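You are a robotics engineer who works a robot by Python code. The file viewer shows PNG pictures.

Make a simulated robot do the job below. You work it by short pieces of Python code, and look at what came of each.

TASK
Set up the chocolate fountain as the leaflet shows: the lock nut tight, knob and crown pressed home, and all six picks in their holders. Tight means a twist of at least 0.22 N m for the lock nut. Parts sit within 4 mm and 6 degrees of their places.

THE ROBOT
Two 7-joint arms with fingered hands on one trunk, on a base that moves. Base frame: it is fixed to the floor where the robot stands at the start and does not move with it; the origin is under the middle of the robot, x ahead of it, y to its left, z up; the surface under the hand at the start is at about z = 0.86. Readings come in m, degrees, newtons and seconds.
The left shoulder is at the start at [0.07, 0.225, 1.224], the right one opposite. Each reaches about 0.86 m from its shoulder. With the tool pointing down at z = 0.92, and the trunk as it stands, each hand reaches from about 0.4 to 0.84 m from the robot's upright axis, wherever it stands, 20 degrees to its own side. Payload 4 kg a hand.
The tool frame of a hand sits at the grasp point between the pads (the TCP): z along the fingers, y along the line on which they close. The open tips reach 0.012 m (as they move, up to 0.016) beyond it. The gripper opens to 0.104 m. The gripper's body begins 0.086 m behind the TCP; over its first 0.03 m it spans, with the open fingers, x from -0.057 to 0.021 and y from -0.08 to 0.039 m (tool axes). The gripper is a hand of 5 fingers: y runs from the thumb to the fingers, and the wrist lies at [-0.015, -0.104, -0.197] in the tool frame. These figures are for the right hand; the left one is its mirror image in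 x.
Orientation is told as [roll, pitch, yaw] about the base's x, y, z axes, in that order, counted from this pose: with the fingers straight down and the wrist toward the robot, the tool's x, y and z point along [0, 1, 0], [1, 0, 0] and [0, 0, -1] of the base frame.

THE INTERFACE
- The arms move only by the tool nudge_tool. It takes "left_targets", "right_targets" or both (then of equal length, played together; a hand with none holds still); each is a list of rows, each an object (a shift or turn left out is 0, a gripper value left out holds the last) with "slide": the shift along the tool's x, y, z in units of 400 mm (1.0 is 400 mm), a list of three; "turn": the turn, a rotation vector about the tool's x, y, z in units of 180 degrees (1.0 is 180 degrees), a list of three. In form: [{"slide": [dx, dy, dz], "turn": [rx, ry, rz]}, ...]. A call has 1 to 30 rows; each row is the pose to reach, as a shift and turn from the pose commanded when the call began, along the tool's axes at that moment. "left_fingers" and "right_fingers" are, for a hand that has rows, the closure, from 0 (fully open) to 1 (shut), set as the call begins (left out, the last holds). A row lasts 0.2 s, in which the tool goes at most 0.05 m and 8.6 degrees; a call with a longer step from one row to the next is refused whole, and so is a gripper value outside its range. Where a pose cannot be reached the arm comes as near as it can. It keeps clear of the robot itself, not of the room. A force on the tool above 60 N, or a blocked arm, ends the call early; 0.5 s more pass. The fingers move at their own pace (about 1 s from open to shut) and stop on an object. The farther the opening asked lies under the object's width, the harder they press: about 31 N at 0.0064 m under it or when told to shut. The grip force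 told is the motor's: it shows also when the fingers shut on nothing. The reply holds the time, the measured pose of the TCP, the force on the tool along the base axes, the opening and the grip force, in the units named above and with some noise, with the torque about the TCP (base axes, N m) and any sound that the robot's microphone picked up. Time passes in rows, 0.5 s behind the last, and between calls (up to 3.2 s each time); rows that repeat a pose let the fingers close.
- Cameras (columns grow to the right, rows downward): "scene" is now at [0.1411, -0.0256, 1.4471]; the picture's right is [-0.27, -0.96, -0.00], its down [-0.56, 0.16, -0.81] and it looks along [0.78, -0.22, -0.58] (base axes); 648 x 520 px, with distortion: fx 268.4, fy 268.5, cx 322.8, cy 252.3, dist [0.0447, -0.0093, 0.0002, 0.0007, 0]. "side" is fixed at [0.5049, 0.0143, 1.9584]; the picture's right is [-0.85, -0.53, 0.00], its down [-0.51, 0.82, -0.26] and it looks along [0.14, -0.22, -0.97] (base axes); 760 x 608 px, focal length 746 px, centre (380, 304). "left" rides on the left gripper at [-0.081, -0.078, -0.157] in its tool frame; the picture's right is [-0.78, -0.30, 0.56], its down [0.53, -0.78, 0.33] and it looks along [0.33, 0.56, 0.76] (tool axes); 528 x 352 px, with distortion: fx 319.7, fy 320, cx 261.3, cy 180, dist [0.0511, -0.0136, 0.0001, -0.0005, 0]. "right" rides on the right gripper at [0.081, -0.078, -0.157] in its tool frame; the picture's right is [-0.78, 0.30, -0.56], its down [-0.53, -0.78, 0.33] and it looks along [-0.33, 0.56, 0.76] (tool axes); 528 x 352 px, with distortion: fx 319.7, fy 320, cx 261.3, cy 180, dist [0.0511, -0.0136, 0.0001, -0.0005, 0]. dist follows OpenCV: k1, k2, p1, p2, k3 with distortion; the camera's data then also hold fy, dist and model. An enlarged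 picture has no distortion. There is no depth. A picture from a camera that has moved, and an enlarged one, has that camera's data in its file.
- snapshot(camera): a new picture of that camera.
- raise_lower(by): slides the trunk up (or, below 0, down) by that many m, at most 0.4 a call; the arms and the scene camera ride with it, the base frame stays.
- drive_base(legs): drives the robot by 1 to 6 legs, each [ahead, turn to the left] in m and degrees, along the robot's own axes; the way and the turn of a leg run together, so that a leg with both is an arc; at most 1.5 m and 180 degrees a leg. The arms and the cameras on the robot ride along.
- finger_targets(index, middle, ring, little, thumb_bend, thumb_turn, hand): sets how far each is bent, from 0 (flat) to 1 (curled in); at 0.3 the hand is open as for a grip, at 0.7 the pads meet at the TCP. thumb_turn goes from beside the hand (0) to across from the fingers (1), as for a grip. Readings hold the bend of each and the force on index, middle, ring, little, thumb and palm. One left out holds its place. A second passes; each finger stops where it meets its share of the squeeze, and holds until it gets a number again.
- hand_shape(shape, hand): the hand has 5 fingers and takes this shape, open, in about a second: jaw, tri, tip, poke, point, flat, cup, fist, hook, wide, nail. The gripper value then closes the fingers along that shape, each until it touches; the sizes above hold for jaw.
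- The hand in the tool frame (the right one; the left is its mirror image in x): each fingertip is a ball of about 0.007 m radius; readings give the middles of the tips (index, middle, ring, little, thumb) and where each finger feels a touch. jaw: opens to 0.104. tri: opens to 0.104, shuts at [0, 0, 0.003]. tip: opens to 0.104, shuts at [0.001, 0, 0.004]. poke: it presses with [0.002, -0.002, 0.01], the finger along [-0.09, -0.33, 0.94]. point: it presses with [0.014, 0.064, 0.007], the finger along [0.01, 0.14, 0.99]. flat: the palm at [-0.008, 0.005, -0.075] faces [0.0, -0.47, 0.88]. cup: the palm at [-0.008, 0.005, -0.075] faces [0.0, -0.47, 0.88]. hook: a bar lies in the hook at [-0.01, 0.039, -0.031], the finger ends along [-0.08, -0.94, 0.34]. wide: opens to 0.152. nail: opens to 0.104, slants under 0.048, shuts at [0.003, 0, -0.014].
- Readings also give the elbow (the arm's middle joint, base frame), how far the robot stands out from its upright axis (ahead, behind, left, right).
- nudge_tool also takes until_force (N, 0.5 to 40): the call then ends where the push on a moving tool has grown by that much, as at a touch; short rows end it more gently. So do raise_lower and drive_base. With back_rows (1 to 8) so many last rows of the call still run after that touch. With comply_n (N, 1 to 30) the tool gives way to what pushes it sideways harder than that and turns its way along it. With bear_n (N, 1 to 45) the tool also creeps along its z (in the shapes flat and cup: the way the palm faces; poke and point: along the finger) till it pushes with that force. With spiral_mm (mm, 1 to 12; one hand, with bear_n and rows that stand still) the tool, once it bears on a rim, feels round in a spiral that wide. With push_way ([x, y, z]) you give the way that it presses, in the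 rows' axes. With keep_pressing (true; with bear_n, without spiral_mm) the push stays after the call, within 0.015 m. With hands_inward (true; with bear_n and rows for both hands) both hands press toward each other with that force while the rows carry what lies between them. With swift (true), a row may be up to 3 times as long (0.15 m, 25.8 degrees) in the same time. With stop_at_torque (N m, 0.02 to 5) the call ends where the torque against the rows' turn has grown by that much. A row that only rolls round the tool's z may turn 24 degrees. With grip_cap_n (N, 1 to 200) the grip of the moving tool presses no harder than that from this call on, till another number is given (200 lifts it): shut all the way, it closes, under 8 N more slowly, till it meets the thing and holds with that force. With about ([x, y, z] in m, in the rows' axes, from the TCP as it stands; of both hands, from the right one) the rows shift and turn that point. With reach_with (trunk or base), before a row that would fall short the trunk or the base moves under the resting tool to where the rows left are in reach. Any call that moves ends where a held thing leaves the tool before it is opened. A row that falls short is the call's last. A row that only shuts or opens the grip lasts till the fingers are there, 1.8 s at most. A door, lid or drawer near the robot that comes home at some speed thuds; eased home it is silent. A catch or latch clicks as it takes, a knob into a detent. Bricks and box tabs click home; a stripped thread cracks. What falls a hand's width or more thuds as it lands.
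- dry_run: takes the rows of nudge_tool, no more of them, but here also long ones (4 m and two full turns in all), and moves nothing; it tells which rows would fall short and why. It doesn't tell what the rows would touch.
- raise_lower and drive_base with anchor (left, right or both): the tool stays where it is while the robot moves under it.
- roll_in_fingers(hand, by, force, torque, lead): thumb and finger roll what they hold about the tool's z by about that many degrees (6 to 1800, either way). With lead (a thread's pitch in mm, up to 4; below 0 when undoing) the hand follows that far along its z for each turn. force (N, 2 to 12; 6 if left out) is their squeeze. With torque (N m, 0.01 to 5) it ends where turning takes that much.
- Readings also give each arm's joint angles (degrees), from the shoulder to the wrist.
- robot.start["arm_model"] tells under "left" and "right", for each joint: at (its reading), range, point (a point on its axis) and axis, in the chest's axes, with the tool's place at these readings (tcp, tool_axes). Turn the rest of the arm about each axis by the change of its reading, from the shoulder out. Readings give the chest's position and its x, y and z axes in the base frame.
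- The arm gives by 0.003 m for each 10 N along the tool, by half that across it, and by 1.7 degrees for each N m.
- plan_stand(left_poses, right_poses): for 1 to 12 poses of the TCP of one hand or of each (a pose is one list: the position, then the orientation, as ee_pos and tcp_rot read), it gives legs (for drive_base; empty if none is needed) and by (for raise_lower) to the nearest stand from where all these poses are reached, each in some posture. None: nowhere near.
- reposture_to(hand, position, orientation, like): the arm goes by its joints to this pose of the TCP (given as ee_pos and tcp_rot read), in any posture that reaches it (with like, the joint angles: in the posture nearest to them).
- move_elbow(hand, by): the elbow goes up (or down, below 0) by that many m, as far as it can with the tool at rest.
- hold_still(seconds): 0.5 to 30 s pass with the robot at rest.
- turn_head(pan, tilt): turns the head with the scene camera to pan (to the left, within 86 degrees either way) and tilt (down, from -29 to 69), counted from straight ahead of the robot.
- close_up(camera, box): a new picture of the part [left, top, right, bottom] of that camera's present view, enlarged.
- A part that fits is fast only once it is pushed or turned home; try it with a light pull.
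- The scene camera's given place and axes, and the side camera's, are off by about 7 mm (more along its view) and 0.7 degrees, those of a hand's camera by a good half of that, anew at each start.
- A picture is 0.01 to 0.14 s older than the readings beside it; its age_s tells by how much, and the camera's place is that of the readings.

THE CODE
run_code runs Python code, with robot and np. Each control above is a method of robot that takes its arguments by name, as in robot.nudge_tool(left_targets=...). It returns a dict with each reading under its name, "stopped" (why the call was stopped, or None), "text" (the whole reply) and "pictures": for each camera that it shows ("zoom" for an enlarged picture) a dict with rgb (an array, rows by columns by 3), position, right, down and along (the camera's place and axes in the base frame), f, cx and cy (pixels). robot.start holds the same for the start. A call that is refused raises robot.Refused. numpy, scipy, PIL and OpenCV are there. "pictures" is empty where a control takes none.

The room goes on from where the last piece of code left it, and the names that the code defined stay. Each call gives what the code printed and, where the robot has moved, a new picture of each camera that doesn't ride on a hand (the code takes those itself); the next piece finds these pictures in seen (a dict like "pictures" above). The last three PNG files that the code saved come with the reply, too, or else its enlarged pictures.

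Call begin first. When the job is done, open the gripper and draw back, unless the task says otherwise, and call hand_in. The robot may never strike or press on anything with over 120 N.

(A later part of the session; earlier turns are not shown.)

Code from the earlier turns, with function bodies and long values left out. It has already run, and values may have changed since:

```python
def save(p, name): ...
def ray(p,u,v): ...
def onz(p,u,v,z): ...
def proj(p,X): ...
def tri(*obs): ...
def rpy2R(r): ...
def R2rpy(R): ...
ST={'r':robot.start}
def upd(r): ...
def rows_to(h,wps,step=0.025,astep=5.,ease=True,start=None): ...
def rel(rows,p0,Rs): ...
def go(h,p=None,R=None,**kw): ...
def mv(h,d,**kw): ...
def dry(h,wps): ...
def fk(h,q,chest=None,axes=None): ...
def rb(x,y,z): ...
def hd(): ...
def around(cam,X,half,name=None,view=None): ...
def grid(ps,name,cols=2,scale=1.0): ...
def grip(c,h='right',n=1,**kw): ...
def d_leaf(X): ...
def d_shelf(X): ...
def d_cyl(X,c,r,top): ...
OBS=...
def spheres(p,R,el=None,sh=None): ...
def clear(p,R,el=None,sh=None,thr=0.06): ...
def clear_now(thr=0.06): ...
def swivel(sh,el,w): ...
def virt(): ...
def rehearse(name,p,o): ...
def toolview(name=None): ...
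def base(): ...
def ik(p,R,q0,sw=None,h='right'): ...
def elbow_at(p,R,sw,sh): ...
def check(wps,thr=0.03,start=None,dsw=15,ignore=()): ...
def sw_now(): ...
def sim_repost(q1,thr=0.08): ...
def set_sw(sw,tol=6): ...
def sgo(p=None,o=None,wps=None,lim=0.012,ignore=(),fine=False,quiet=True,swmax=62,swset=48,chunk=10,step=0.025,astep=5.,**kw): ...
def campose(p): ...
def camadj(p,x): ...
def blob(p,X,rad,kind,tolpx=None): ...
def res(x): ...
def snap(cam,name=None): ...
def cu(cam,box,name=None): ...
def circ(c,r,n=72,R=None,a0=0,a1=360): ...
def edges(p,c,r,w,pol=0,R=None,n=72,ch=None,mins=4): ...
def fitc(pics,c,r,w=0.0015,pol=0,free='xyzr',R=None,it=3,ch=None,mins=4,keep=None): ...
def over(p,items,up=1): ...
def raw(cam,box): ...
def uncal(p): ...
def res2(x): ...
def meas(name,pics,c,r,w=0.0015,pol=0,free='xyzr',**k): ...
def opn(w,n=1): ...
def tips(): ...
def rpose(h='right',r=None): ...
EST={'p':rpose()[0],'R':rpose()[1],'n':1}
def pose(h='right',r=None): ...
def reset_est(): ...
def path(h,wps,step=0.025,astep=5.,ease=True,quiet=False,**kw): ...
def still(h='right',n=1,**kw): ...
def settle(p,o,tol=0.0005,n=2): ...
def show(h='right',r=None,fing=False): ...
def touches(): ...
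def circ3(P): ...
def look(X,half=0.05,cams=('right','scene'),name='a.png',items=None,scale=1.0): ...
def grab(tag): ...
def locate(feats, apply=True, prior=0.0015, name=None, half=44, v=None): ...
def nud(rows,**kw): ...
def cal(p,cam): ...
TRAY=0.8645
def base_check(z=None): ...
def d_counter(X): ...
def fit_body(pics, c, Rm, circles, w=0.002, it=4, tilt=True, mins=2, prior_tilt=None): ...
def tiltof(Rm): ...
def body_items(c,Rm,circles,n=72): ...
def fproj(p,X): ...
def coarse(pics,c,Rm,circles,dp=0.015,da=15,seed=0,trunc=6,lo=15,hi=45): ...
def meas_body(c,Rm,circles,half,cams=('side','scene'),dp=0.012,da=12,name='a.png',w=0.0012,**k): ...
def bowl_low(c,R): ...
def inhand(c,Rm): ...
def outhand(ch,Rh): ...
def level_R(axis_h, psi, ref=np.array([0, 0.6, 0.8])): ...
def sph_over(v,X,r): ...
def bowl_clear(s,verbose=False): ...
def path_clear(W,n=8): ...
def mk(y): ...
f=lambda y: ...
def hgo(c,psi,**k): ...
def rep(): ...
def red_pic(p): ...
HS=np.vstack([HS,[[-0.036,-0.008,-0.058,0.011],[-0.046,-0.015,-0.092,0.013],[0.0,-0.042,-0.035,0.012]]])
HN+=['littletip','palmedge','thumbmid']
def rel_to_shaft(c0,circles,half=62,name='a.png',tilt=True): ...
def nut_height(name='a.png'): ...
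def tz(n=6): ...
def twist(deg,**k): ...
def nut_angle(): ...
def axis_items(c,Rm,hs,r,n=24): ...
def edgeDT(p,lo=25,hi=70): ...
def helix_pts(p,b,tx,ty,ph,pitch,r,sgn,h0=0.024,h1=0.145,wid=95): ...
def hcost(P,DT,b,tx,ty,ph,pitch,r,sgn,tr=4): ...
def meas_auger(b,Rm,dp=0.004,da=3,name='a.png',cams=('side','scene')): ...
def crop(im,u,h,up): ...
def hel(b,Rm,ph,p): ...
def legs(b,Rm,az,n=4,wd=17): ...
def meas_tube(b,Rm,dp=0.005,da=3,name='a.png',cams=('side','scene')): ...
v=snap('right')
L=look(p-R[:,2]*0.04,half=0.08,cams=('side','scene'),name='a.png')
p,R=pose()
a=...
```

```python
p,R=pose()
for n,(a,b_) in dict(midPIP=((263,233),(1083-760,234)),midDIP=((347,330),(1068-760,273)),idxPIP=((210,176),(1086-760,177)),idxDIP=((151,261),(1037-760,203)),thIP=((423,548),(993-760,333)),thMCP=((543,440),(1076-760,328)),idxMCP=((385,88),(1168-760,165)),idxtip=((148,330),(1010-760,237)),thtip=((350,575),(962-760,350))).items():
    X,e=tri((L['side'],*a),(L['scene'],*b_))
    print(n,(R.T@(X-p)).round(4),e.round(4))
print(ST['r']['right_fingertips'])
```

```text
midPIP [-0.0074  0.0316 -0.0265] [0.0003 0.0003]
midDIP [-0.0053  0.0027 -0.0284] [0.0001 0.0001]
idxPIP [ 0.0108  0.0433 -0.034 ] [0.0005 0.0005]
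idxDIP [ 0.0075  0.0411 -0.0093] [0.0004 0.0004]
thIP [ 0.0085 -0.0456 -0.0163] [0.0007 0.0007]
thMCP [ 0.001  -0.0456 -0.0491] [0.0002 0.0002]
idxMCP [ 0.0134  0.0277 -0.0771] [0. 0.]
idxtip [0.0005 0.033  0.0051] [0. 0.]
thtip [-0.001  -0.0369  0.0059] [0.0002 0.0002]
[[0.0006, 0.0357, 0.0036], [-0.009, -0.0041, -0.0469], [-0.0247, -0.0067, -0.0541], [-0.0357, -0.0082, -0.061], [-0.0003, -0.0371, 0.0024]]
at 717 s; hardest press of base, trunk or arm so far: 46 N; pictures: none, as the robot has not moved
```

```python
def fing(w):
    return {'itip':(0,w/2+0.0065,0.004,0.0078),'iDIP':(0.001,w/2+0.012,-0.0093,0.008),'iPIP':(0.004,0.043+(w-0.058)*0.25,-0.034,0.009),
    'ttip':(0,-w/2-0.0075,0.003,0.008),'tIP':(0.001,-w/2-0.0165,-0.0163,0.009),'tMCP':(0,-0.046,-0.049,0.012),
    'mPIP':(-0.0135,0.0316,-0.0265,0.0085),'mmid':(-0.012,0.017,-0.0275,0.0075),'mDIP':(-0.011,0.003,-0.0284,0.008),
    'rPIP':(-0.030,0.030,-0.031,0.0085),'rDIP':(-0.027,0.002,-0.034,0.008),'lPIP':(-0.046,0.022,-0.043,0.008),'lDIP':(-0.041,-0.002,-0.044,0.008),'edge':(-0.046,0.01,-0.08,0.013)}
def fclear(p,R,w,thr=0.012,ignore=()):
    F=fing(w); S=np.array(list(F.values())); X=p+S[:,:3]@R.T; N=list(F); out={}
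    for n,d in [('tray',X[:,2]-TRAY)]+[(k,d_cyl(X,*v)) for k,v in OBS.items() if k not in ignore]:
        d=d-S[:,3]; i=np.argmin(d)
        if d[i]<thr: out[n]=(round(float(d[i]),4),N[i])
    return out
def tcp_for(c,R): return np.array(c,float)-R[:,2]*0.0035
P=around('side',np.array([0.677,-0.447,0.89]),70)
SP={}
for n,c in dict(sp2=(0.6767,-0.4467),sp3=(0.667,-0.512)).items():
    best=None
    for dx in (-0.002,0,0.002):
        for dy in (-0.002,0,0.002):
            a=fitc([P],np.array([c[0]+dx,c[1]+dy,0.892]),0.023,0.001,0,'xyr')
            if best is None or a[2]>best[2]: best=a
    print(n,best); SP[n]=best[0]
grid([over(P,[circ(v[:3],v[3],n=40) for v in SP.values()]+[circ(np.r_[v[:2],TRAY],v[3],n=40) for v in SP.values()])],'a.png',cols=1,scale=1.5)
for yaw in (-20,-35,-45,-60):
    R=rpy2R([50,0,yaw]); print(yaw,fclear(tcp_for([0.667,-0.512,0.886],R),R,0.06,ignore=('sp3',)))
```

```text
sp2 (array([ 0.6767, -0.447 ,  0.892 ,  0.0231]), 0.01, 70)
sp3 (array([ 0.6677, -0.5144,  0.892 ,  0.0232]), 0.01, 72)
-20 {'tray': (0.0082, 'lPIP')}
-35 {'tray': (0.0082, 'lPIP')}
-45 {'tray': (0.0082, 'lPIP')}
-60 {'tray': (0.0082, 'lPIP'), 'sp2': (0.0118, 'ttip')}
at 717 s; hardest press of base, trunk or arm so far: 46 N; pictures: a.png
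```

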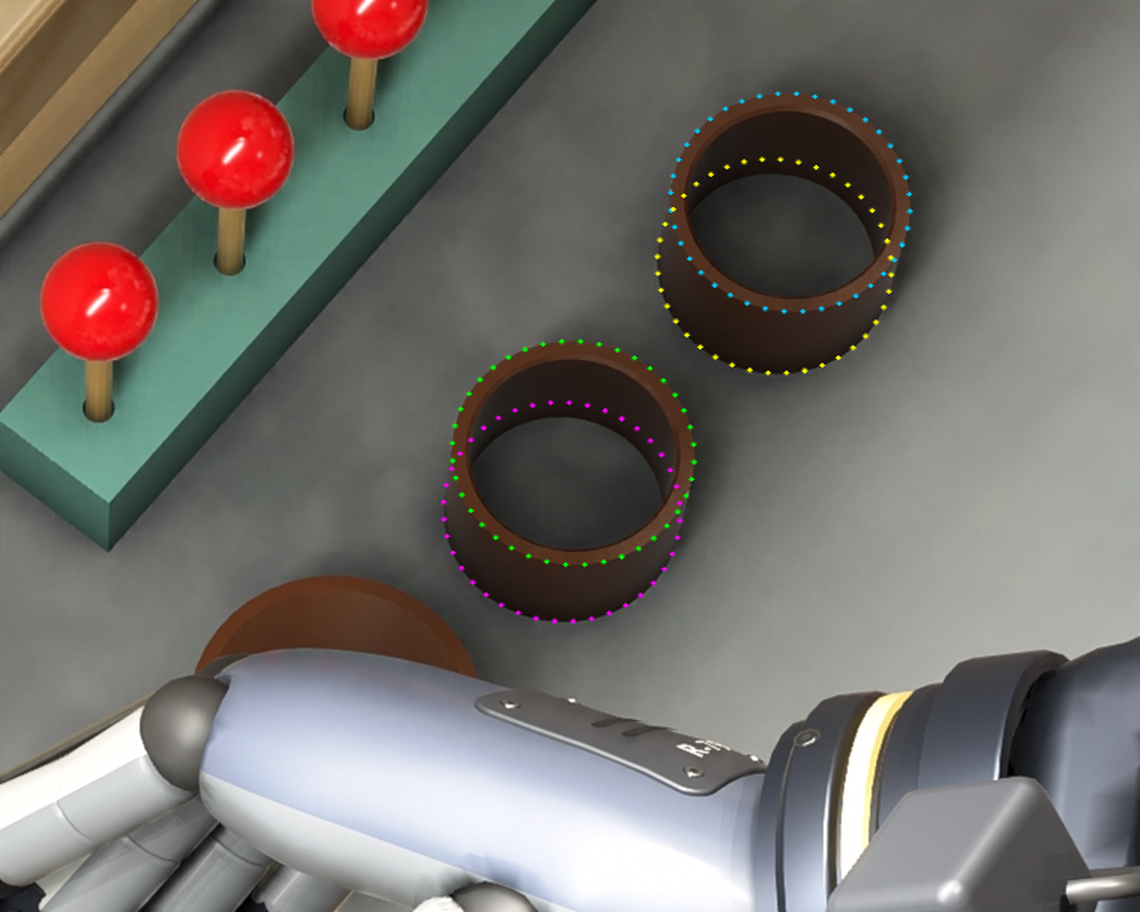

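```python
OBS['sp3']=(SP['sp3'][:2],0.0235,0.893); OBS['sp2']=(SP['sp2'][:2],0.0235,0.893)
opn(0.062)
c=np.r_[SP['sp3'][:2],0.886]; Rg=rpy2R([51,0,-50])
r=sgo(wps=[([0.64,-0.45,1.05],Rg),(tcp_for(c,Rg)+[0,0,0.03],Rg)],quiet=False); print(sw_now(),clear_now())
dl,ims=locate([(np.r_[SP['sp3'][:2],0.892],0.0231,0),(np.r_[SP['sp2'][:2],0.892],0.0231,0)],apply=False,name='b.png')
L=look(c+[0,0,0.02],half=0.06,cams=('side','scene'),name='a.png')
```

```text
t=722.9 p=[0.6656, -0.517, 0.9177] est=[ 0.6656 -0.5163  0.9181] rot=[51.0, -0.1, -49.9] F=[-0.4, 0.3, -0.6] T=[0.01, 0.0, -0.01] w=0.0618 g=0.1
35.23367474303441 {'counter': (0.039, 'littlef'), 'sp3': (0.031, 'ringf')}
  feat [ 0.0024 -0.0009  0.    ] (0.06, 46)
  feat [ 0.0023 -0.0006  0.    ] (0.15, 71)
  shift [-0.0019  0.0008 -0.0008]
at 723 s; hardest press of base, trunk or arm so far: 46 N; pictures: scene, side, b.png, a.png
```

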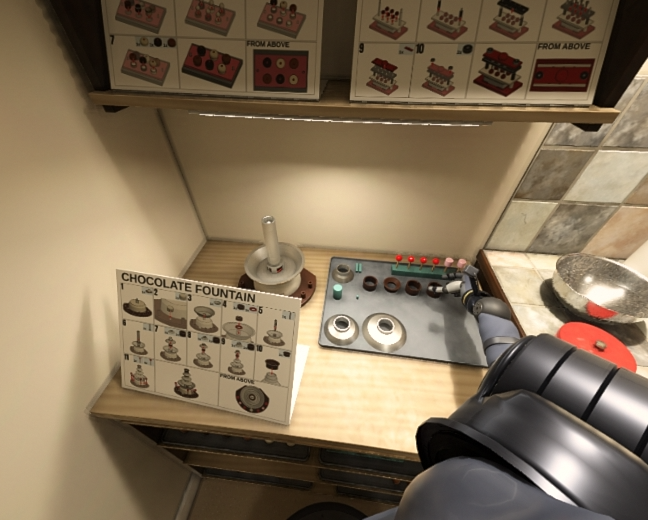

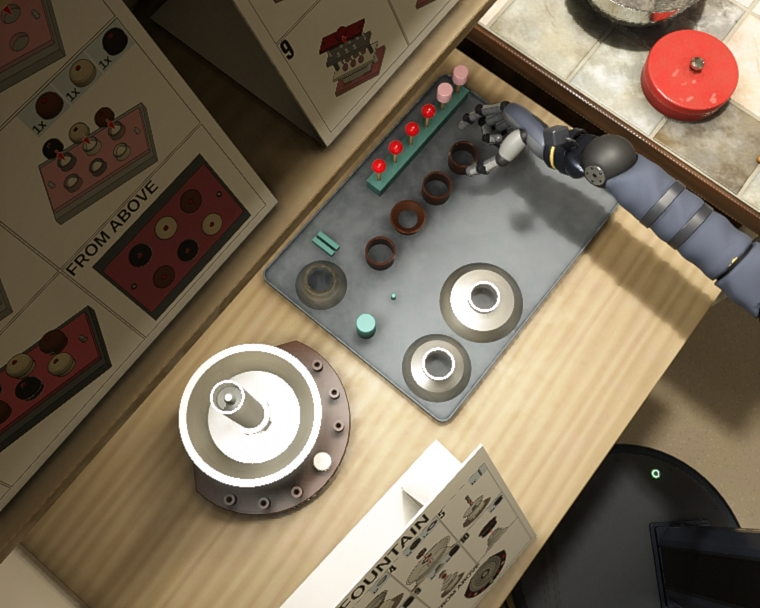

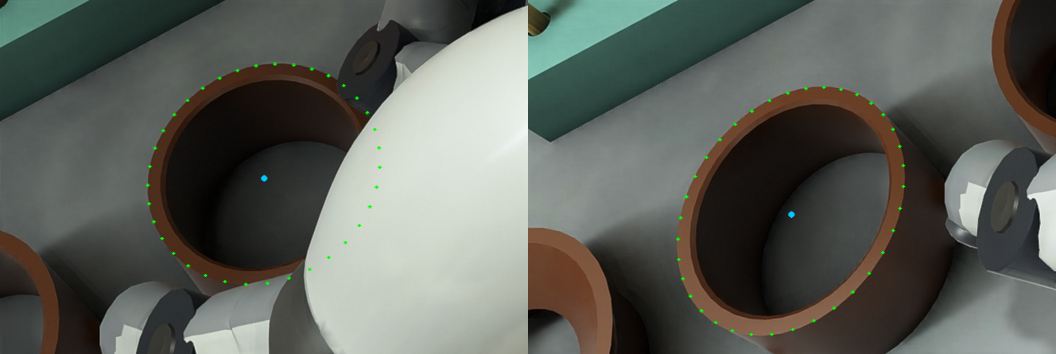

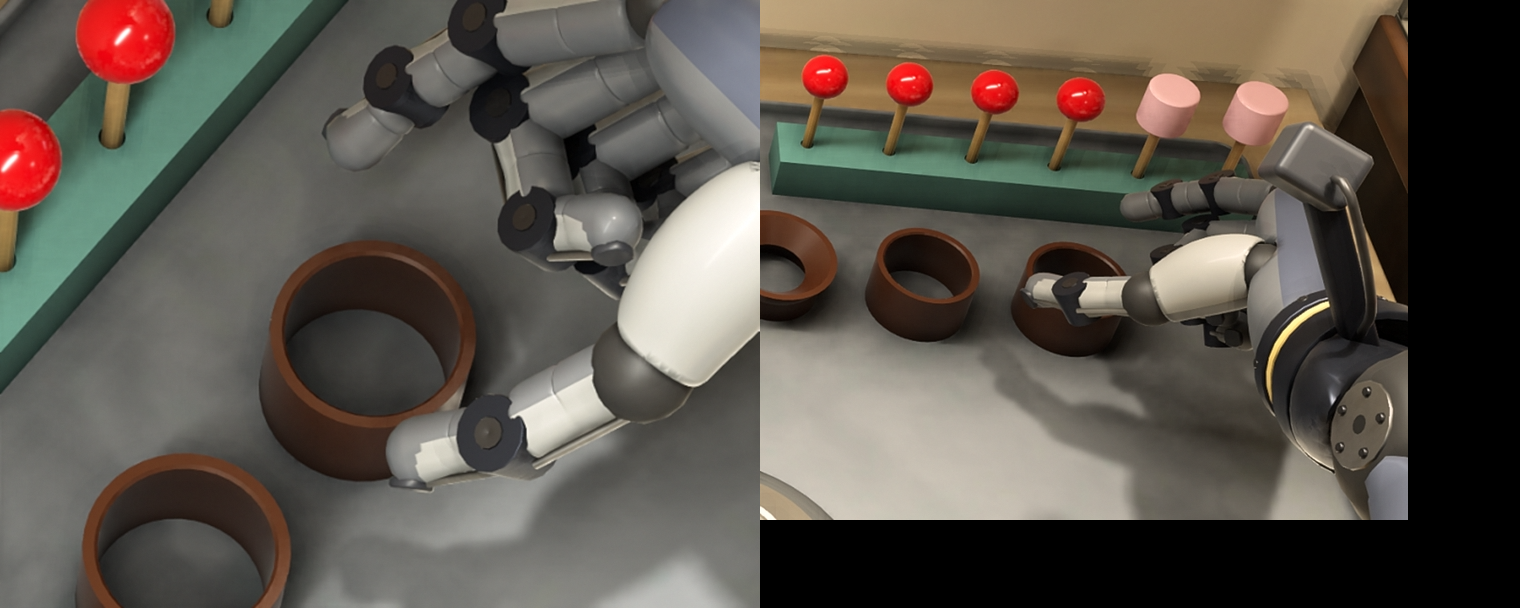

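```python
Ps=list(L.values())
print(fitc(Ps,np.r_[SP['sp2'][:2],0.892],0.0231,0.0015,0,'xyz'))
print(fitc(Ps,np.r_[SP['sp3'][:2],0.892],0.0231,0.0015,0,'xyz'))
p,R=pose(); T=np.array(ST['r']['right_fingertips']); print(T[[0,4]])
def ball(P,X,r,n=24):
    d=X-P['position']; d/=np.linalg.norm(d); a=np.cross(d,[0,0,1]); a/=np.linalg.norm(a); b=np.cross(d,a); t=np.linspace(0,2*np.pi,n,endpoint=False)[:,None]
    return X+r*(np.cos(t)*a+np.sin(t)*b)
mid=p+R[:,2]*0.0035
L2=look(mid,half=0.045,cams=('side','scene','right'),name=None)
grid([over(P,[ball(P,p+R@T[0],0.007),ball(P,p+R@T[4],0.007)]) for P in L2.values()],'a.png',cols=3,scale=0.75)
```

```text
(array([ 0.6767, -0.447 ,  0.8923,  0.0231]), 0.07, 119)
(array([ 0.6676, -0.5142,  0.8925,  0.0231]), 0.1, 106)
[[ 0.0005  0.0389  0.0045]
 [ 0.     -0.0388  0.0025]]
at 723 s; hardest press of base, trunk or arm so far: 46 N; pictures: a.png
```

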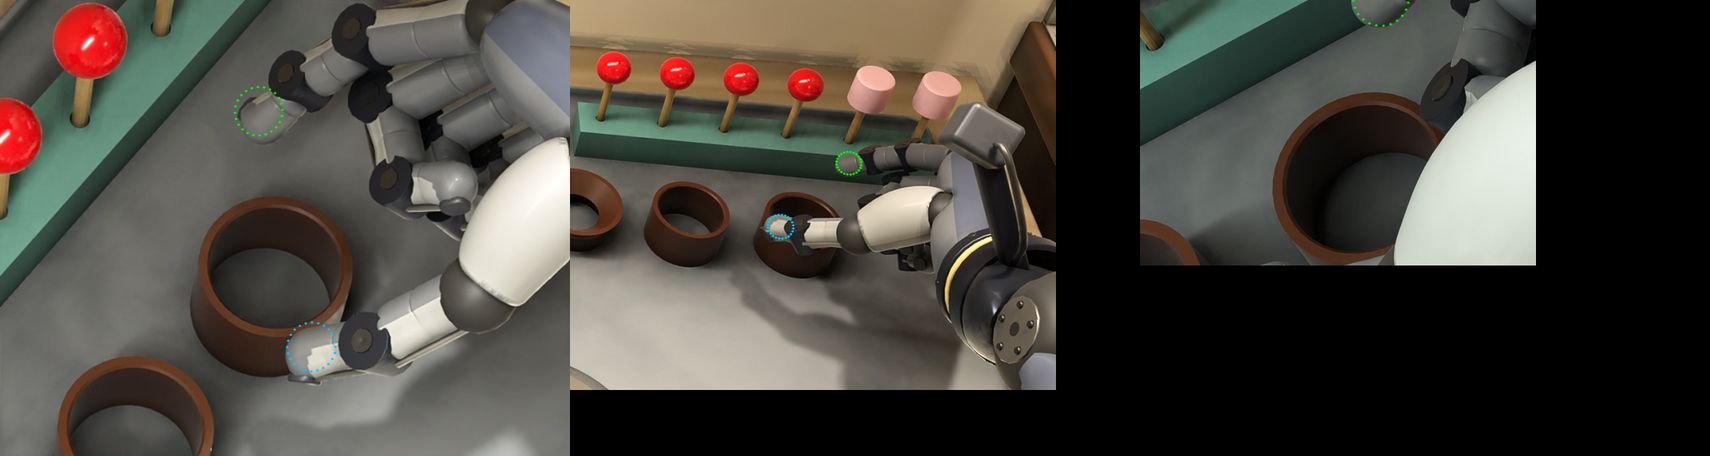

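```python
EST['p']=EST['p']+dl; EST['n']=30
c=np.array([0.6676,-0.5142,0.8865])
r=go('right',tcp_for(c,Rg)+[0,0,0.02],Rg,quiet=True)
r=go('right',tcp_for(c,Rg),Rg,step=0.004,until_force=2); show(fing=True)
opn(0.052)
L2=look(c,half=0.045,cams=('side','scene','right'),name='a.png'); show(fing=True)
```

```text
t=725.3 p=[0.6663, -0.5162, 0.8898] est=[ 0.6655 -0.516   0.8887] rot=[50.9, -0.1, -50.0] F=[0.2, 0.4, -0.2] T=[0.02, 0.02, 0.05] w=0.0618 g=0.1
t=725.3 p=[0.6663, -0.5162, 0.8898] est=[ 0.6655 -0.516   0.8887] rot=[50.9, -0.1, -50.0] F=[0.2, 0.4, -0.2] T=[0.02, 0.02, 0.05] w=0.0618 g=0.1
   ff [0.0, 0.0, 0.1, 0.0, 0.0, 0.0] tips [[0.0005, 0.0389, 0.0045], [-0.009, -0.0041, -0.0469], [0.0, -0.0388, 0.0025]]
t=726.1 p=[0.6665, -0.5162, 0.8897] est=[ 0.6655 -0.516   0.8887] rot=[50.9, -0.1, -50.0] F=[0.0, -0.2, -0.4] T=[0.01, 0.02, 0.04] w=0.0473 g=0.1
   ff [0.1, 0.0, 0.0, 0.0, 0.0, 0.0] tips [[0.0013, 0.0287, 0.0041], [-0.009, -0.0044, -0.0477], [-0.0002, -0.0302, 0.0033]]
   >> right_mean force: [0.23, -0.22, 0.21]
at 726 s; hardest press of base, trunk or arm so far: 46 N; pictures: scene, side, a.png
```

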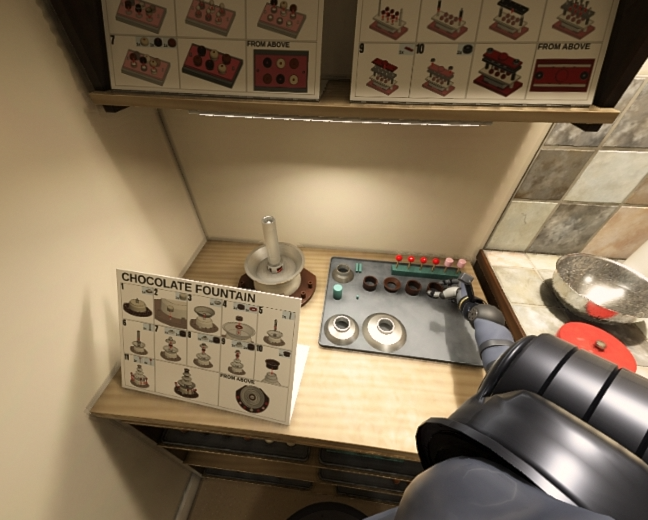

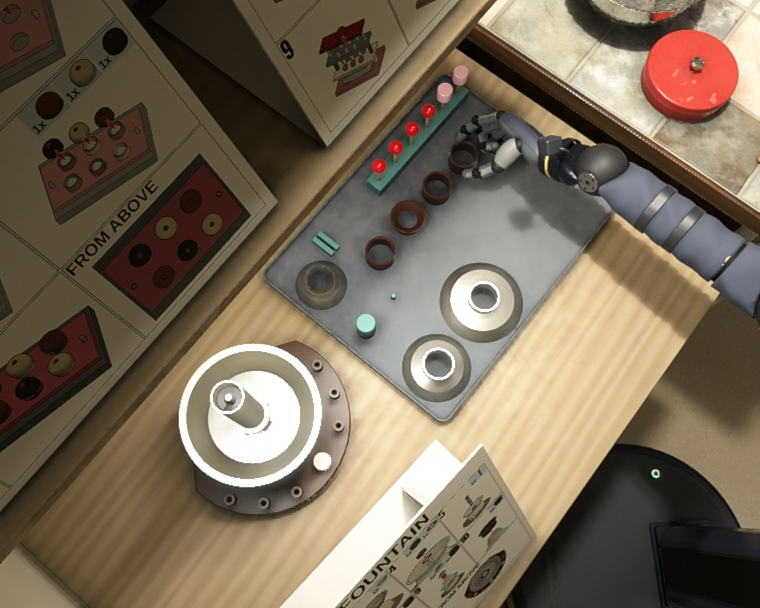

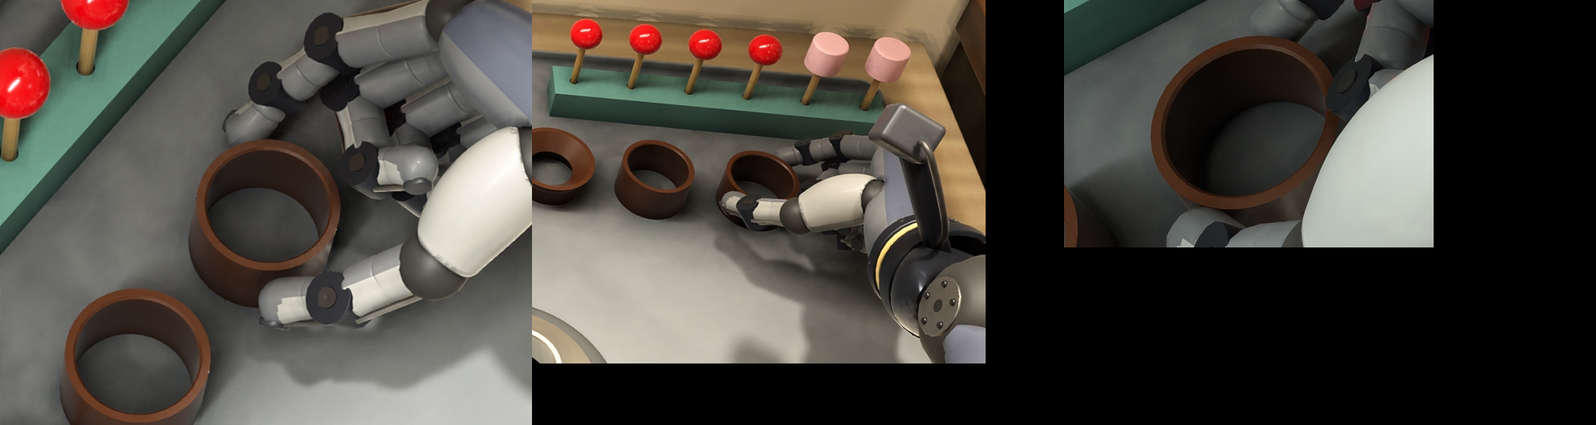

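```python
grip(1.0,n=3,grip_cap_n=5); show(fing=True)
grip(1.0,n=2,grip_cap_n=10); show(fing=True)
OBS.pop('sp3')
r=mv('right',[0,0,0.04],step=0.008); show(fing=True)
SPC=[(0.0,0.0231,0),(-0.028,0.0231,0),(0.0,0.0207,0)]
cS,RS=meas_body(np.array([0.6676,-0.5142,0.9325]),np.eye(3),SPC,0.04,cams=('side','scene','right'),dp=0.004,da=8)
ch,Rh=inhand(cS,RS); print(ch)
```

```text
t=727.4 p=[0.6664, -0.5162, 0.8896] est=[ 0.6655 -0.516   0.8887] rot=[50.9, -0.1, -50.0] F=[-0.1, 0.5, -0.1] T=[0.0, 0.01, 0.02] w=0.0424 g=4.8
   ff [4.4, 0.0, 0.0, 0.1, 4.4, 0.0] tips [[0.0004, 0.0279, 0.0049], [-0.0096, -0.0039, -0.0529], [-0.0007, -0.029, 0.0028]]
   >> right_mean force: [0.17, -0.06, -0.19] | right_touch: [[0.0008, 0.0219, 0.0044], -, -, -, [-0.0007, -0.0233, 0.0029]]
t=728.3 p=[0.6664, -0.5162, 0.8898] est=[ 0.6655 -0.516   0.8887] rot=[50.9, -0.1, -50.0] F=[-0.4, 0.2, -0.7] T=[-0.01, -0.01, 0.02] w=0.0393 g=9.8
   ff [9.2, 0.1, 0.0, 0.0, 9.0, 0.1] tips [[0.0003, 0.0258, 0.0039], [-0.0086, -0.0026, -0.0583], [0.0004, -0.028, 0.003]]
   >> right_mean force: [0.19, -0.01, 0.04] | right_touch: [[0.0001, 0.0216, 0.0039], -, -, -, [0.0002, -0.0226, 0.0028]]
t=730.0 p=[0.6672, -0.5171, 0.9285] est=[ 0.6656 -0.516   0.9287] rot=[50.9, -0.1, -50.0] F=[-0.5, 0.6, -0.7] T=[0.04, 0.0, 0.02] w=0.0393 g=10.4
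   >> right_touch: [[0.0, 0.0213, 0.0041], -, -, -, [-0.0005, -0.0224, 0.0029]]
t=730.0 p=[0.6672, -0.5171, 0.9285] est=[ 0.6656 -0.516   0.9287] rot=[50.9, -0.1, -50.0] F=[-0.5, 0.6, -0.7] T=[0.04, 0.0, 0.02] w=0.0393 g=10.4
   ff [9.2, 0.0, 0.0, 0.0, 9.1, 0.1] tips [[0.0003, 0.0258, 0.0039], [-0.0086, -0.0026, -0.0583], [0.0004, -0.028, 0.003]]
   >> right_touch: [[0.0, 0.0213, 0.0041], -, -, -, [-0.0005, -0.0224, 0.0029]]
body [ 0.6665 -0.5139  0.9317] tilt [ 2.63 -1.98] (0.23, 360, 523)
[ 0.0036 -0.001  -0.0003]
at 730 s; hardest press of base, trunk or arm so far: 46 N; pictures: scene, side, a.png
```

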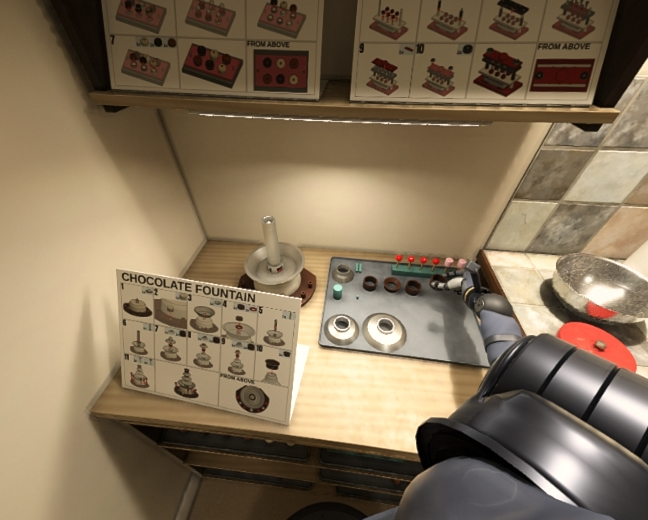

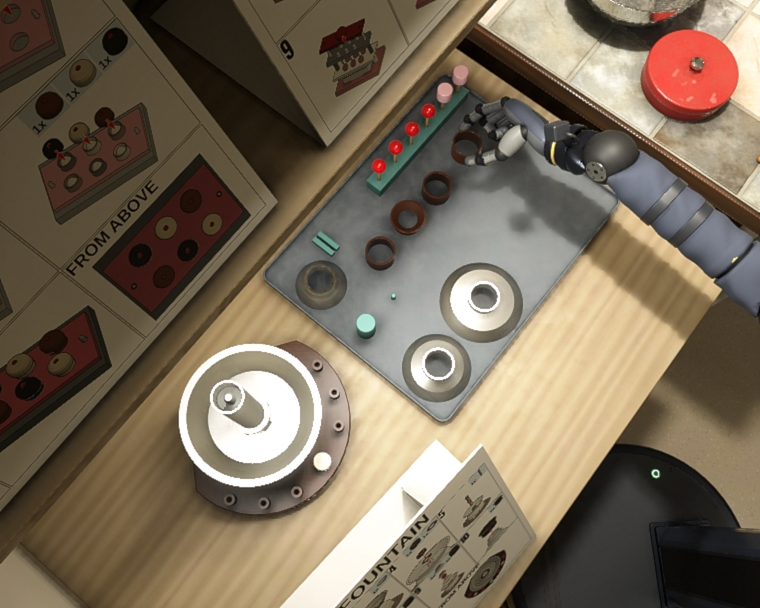

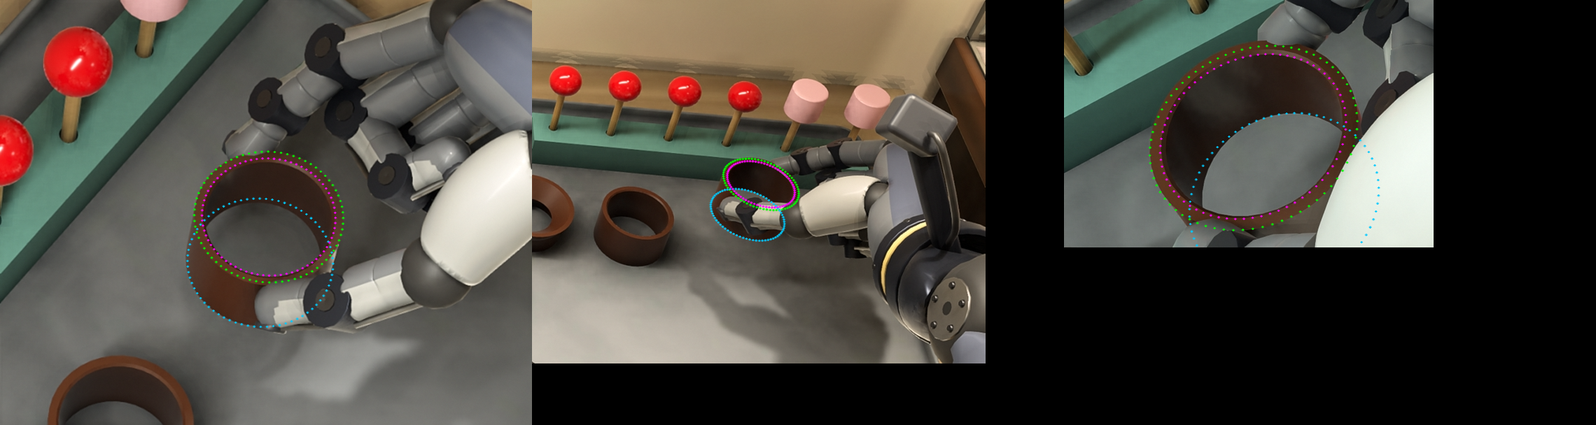

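```python
TC=np.array([0.7073,0.0008])
r=hgo([0.65,-0.45,1.05],10); r=hgo([0.68,-0.2,1.16],30); r=hgo([TC[0],TC[1],1.172],45); show(fing=True); print(clear_now(),sw_now())
def meas_held(C,half=0.04,dp=0.004,da=5,cams=('side','scene'),name='a.png',**k):
    global ch,Rh
    c,Rm=outhand(ch,Rh); c,Rm=meas_body(c,Rm,C,half,cams=cams,dp=dp,da=da,name=name,**k); ch,Rh=inhand(c,Rm); return c,Rm
c,Rm=meas_held(SPC); print(ch, c-Rm[:,2]*0.028)
print(fitc(list(ST['L'].values()),np.r_[TC,1.129],0.019,0.001,0,'xyz'))
```

```text
t=739.6 p=[0.7095, -0.0018, 1.1701] est=[ 0.7087 -0.0013  1.1693] rot=[52.0, -3.1, 0.1] F=[-0.1, -0.2, -0.5] T=[-0.02, -0.02, 0.01] w=0.0399 g=9.1
   ff [9.2, 0.0, 0.1, 0.0, 9.2, 0.0] tips [[0.0003, 0.0258, 0.0039], [-0.0086, -0.0026, -0.0583], [-0.0005, -0.0281, 0.0025]]
   >> right_touch: [[0.0, 0.0218, 0.004], -, -, -, [0.0002, -0.0236, 0.0028]]
{'shelf': (0.059, 'camera'), 'tower': (0.045, 'ringf')} 27.261716697575274
body [0.7089 0.     1.173 ] tilt [-2.65 -1.07] (0.13, 358, 412)
[ 0.0038  0.0004 -0.0012] [0.7102 0.0006 1.1451]
(array([0.7074, 0.0008, 1.1289, 0.019 ]), 0.03, 98)
at 740 s; hardest press of base, trunk or arm so far: 46 N; pictures: scene, side, a.png
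```

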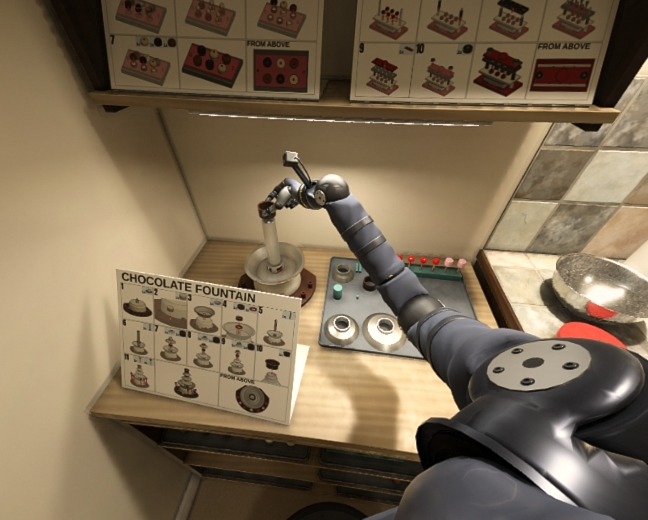

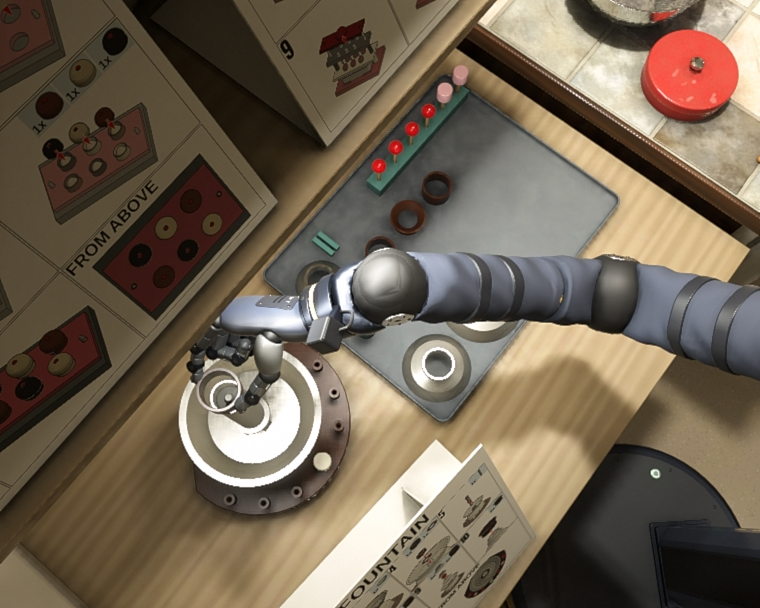

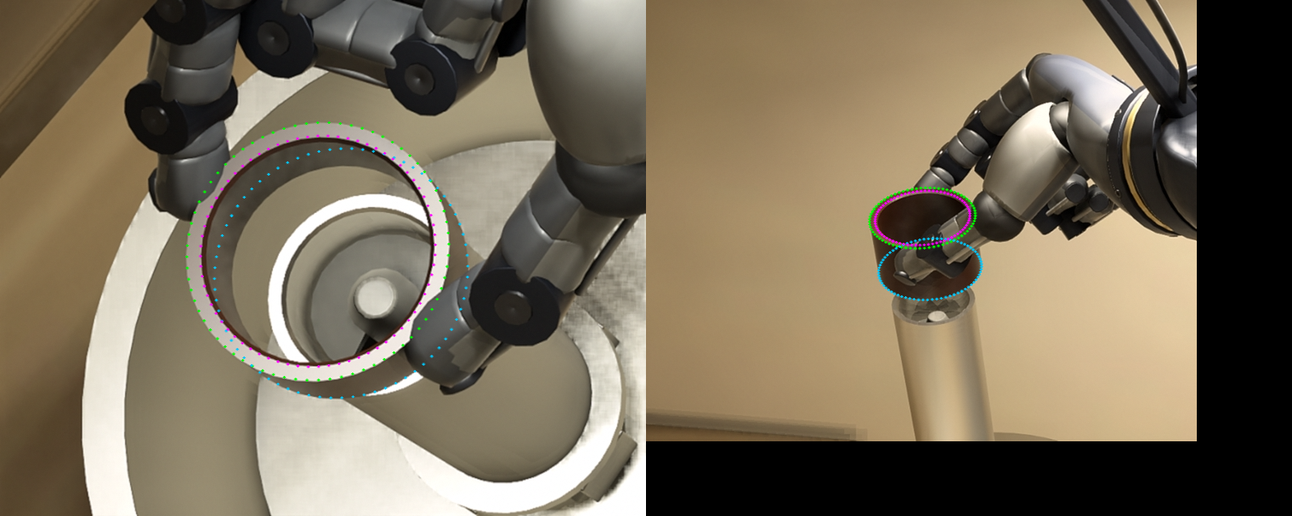

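```python
TC=np.array([0.7074,0.0008]); IG=('housing','tower','bowlF')
r=hgo([TC[0],TC[1],1.161],45,ignore=IG,step=0.004,astep=1.5)
c,Rm=meas_held(SPC,dp=0.002,da=3,name=None); bb=c-Rm[:,2]*0.028; print(bb)
d=TC-bb[:2]
if np.linalg.norm(d)>0.0006 or np.abs(tiltof(Rm)).max()>0.8:
    r=hgo([TC[0],TC[1],1.1595],45,ignore=IG,step=0.004,astep=1.5)
    c,Rm=meas_held(SPC,dp=0.002,da=3,name=None); bb=c-Rm[:,2]*0.028; print(bb)
if np.linalg.norm(TC-bb[:2])<0.001:
    r=mv('right',[0,0,-0.018],step=0.002,until_force=1.5); show(fing=True)
c,Rm=meas_held(SPC,dp=0.002,da=3)
```

```text
body [0.7076 0.0012 1.1603] tilt [-1.3   0.13] (0.12, 361, 413)
[0.7082 0.0012 1.1323]
body [0.7059 0.001  1.1597] tilt [ 0.42 -0.05] (0.13, 353, 421)
[0.7057 0.001  1.1317]
body [0.7059 0.001  1.1599] tilt [ 0.53 -0.07] (0.13, 353, 410)
at 742 s; hardest press of base, trunk or arm so far: 46 N; pictures: scene, side, a.png
```

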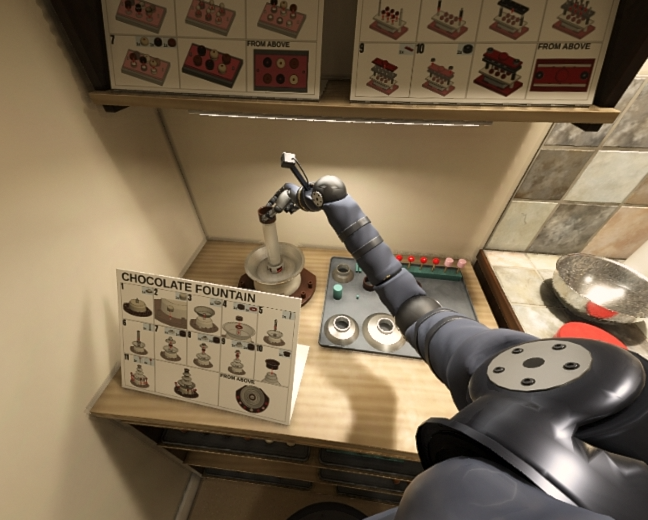

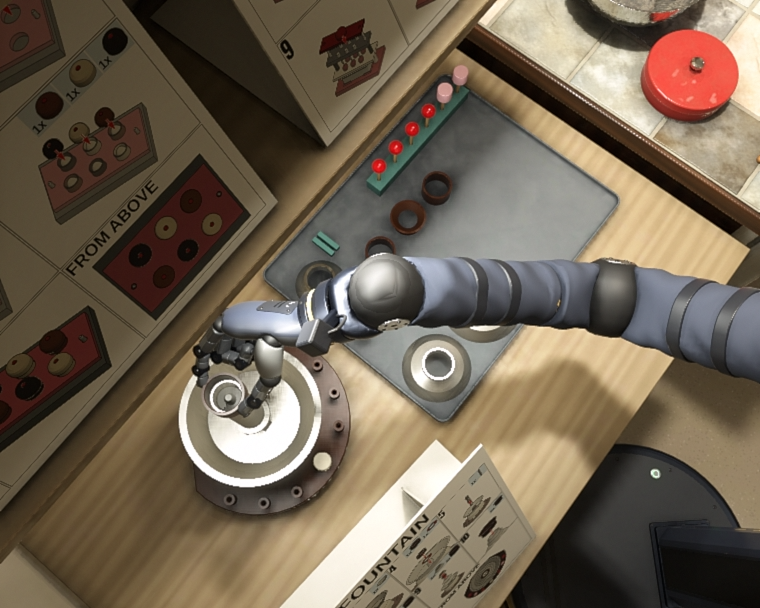

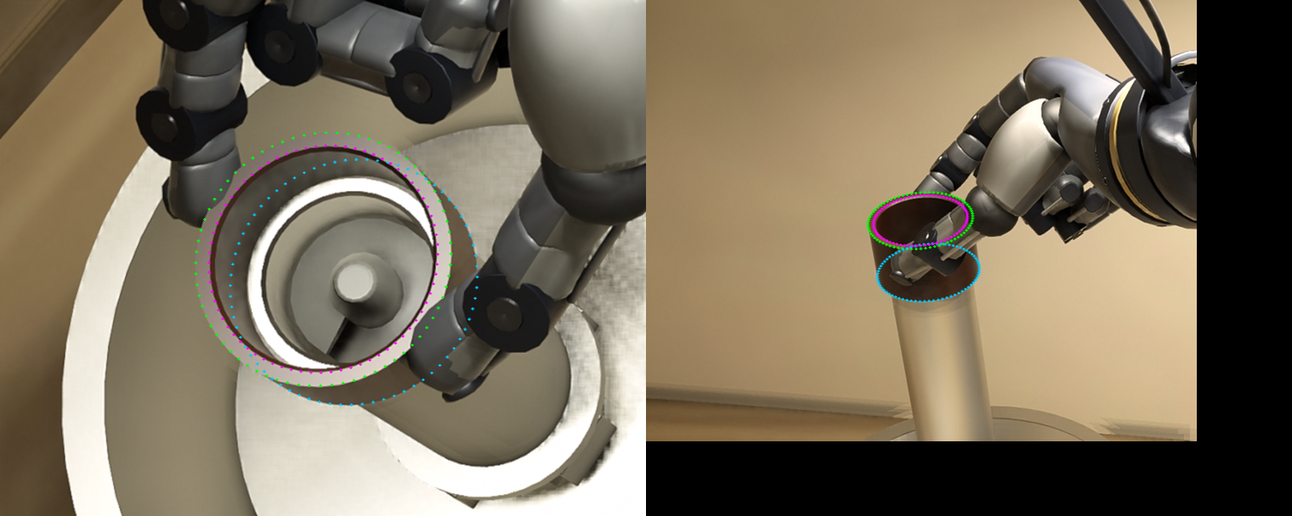

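```python
def centre(C,h,tgt=None,tol=0.0006,n=3,**k):
    tgt=TC if tgt is None else tgt
    for i in range(n+1):
        c,Rm=meas_held(C,dp=0.002,da=2.5,name=None,**k); bb=c-Rm[:,2]*h; d=tgt-bb[:2]; print('   ref',bb,'d',d)
        if np.linalg.norm(d)<tol or i==n: break
        mv('right',[d[0],d[1],0],step=0.002,quiet=True)
    return np.linalg.norm(d)
e=centre(SPC,0.028)
if e<0.001:
    r=mv('right',[0,0,-0.020],step=0.002,until_force=1.5); show(fing=True)
c,Rm=meas_held(SPC,dp=0.002,da=3)
```

```text
body [0.7059 0.001  1.1598] tilt [ 0.43 -0.08] (0.13, 358, 417)
   ref [0.7057 0.001  1.1318] d [ 0.0017 -0.0002]
body [0.7073 0.0006 1.1593] tilt [0.61 0.06] (0.16, 347, 406)
   ref [0.707  0.0006 1.1313] d [0.0004 0.0002]
t=745.4 p=[0.7102, -0.0023, 1.1372] est=[ 0.7091 -0.0013  1.1368] rot=[50.9, 0.9, -1.4] F=[-1.1, 0.3, 0.9] T=[0.01, 0.0, -0.01] w=0.0395 g=9.6
   >> right_touch: [[0.0001, 0.0218, 0.0034], -, -, -, [-0.0006, -0.0222, 0.0034]]
t=745.4 p=[0.7102, -0.0023, 1.1372] est=[ 0.7091 -0.0013  1.1368] rot=[50.9, 0.9, -1.4] F=[-1.1, 0.3, 0.9] T=[0.01, 0.0, -0.01] w=0.0395 g=9.6
   ff [9.6, 0.1, 0.0, 0.0, 9.9, 0.0] tips [[0.0003, 0.0258, 0.0039], [-0.0086, -0.0026, -0.0583], [0.0002, -0.0286, 0.0033]]
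   >> right_touch: [[0.0001, 0.0218, 0.0034], -, -, -, [-0.0006, -0.0222, 0.0034]]
body [0.7088 0.0005 1.14  ] tilt [ 1.57 -0.48] (0.11, 353, 411)
at 745 s; hardest press of base, trunk or arm so far: 46 N; pictures: scene, side, a.png
```

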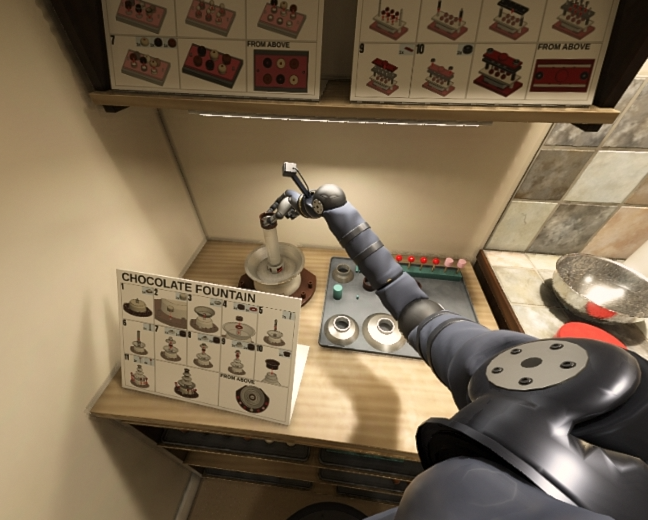

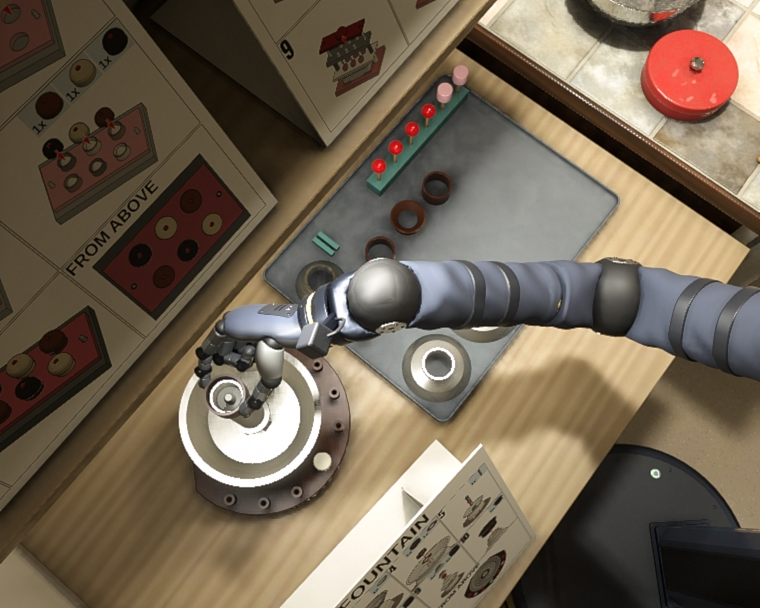

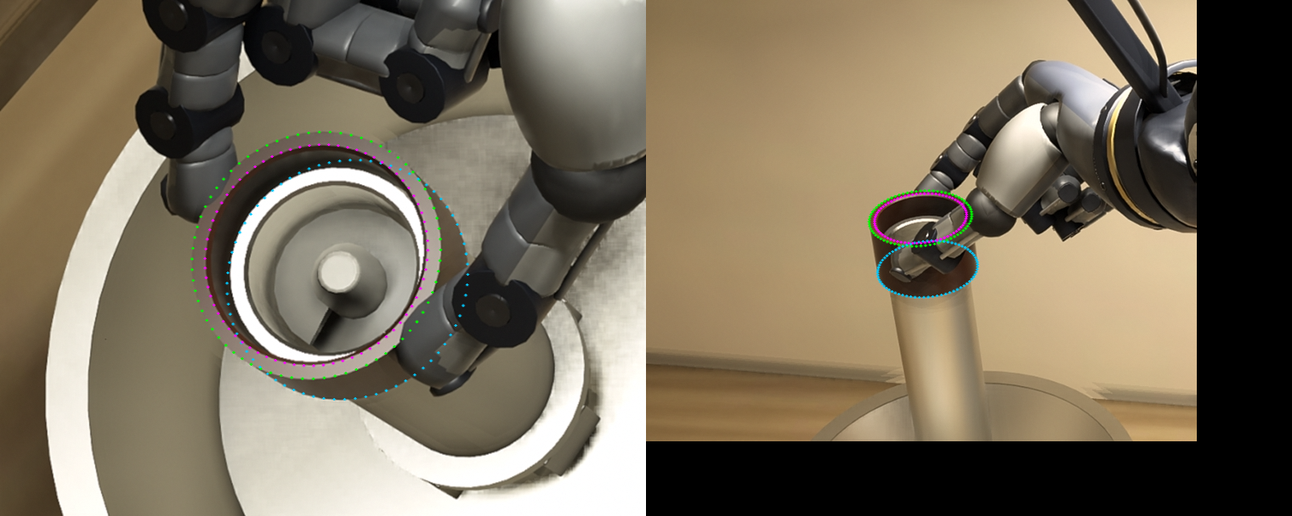

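```python
def slide_down(C,hmid,ztop_goal,stage=0.035,F=2.5,half=0.04):
    # C's reference is the top of the ring; goes down in stages to 4 mm above the goal
    c,Rm=outhand(ch,Rh)
    while c[2]>ztop_goal+0.005:
        d=TC-(c-Rm[:,2]*hmid)[:2]
        if np.linalg.norm(d)>0.0006: mv('right',[d[0],d[1],-0.001],step=0.002,quiet=True); c,Rm=outhand(ch,Rh)
        dz=min(stage,c[2]-ztop_goal-0.004)
        w=check([(pose()[0]-[0,0,dz],None)],0.012,ignore=('tower',))
        if w: print('check',w)
        r=mv('right',[0,0,-dz],step=0.004,until_force=F,quiet=True); print('   F',r['right_wrist_force'],r['right_finger forces'])
        c,Rm=meas_held(C,half=half,dp=0.002,da=3,name=None)
        if r['stopped']: break
    return c,Rm
c,Rm=slide_down(SPC,0.014,1.06)
c,Rm=meas_held(SPC,dp=0.002,da=3); show(fing=True)
```

```text
F [-0.4, 0.2, -0.3] [9.3, 0.0, 0.0, 0.1, 9.3, 0.1]
body [0.7077 0.0004 1.1033] tilt [ 0.87 -0.19] (0.13, 282, 362)
   F [0.8, -0.2, -0.8] [9.3, 0.1, 0.0, 0.0, 9.4, 0.0]
body [0.7076 0.0012 1.0687] tilt [ 0.73 -0.41] (0.15, 282, 362)
   F [-0.5, 0.6, 0.3] [9.6, 0.0, 0.0, 0.1, 9.3, 0.0]
body [0.7073 0.0016 1.0636] tilt [0.64 0.02] (0.16, 278, 359)
body [0.7072 0.0016 1.0637] tilt [0.67 0.21] (0.15, 277, 346)
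t=752.3 p=[0.7095, -0.0, 1.0611] est=[ 0.7083 -0.0012  1.0611] rot=[50.9, 0.9, -1.4] F=[-0.5, 0.6, 0.3] T=[-0.02, 0.03, -0.01] w=0.0389 g=9.8
   ff [9.6, 0.0, 0.0, 0.1, 9.3, 0.0] tips [[0.0003, 0.0258, 0.0039], [-0.0086, -0.0026, -0.0583], [0.0001, -0.0271, 0.0026]]
   >> right_touch: [[0.0003, 0.022, 0.0038], -, -, -, [-0.0003, -0.0233, 0.0026]]
at 752 s; hardest press of base, trunk or arm so far: 46 N; pictures: scene, side, a.png
```

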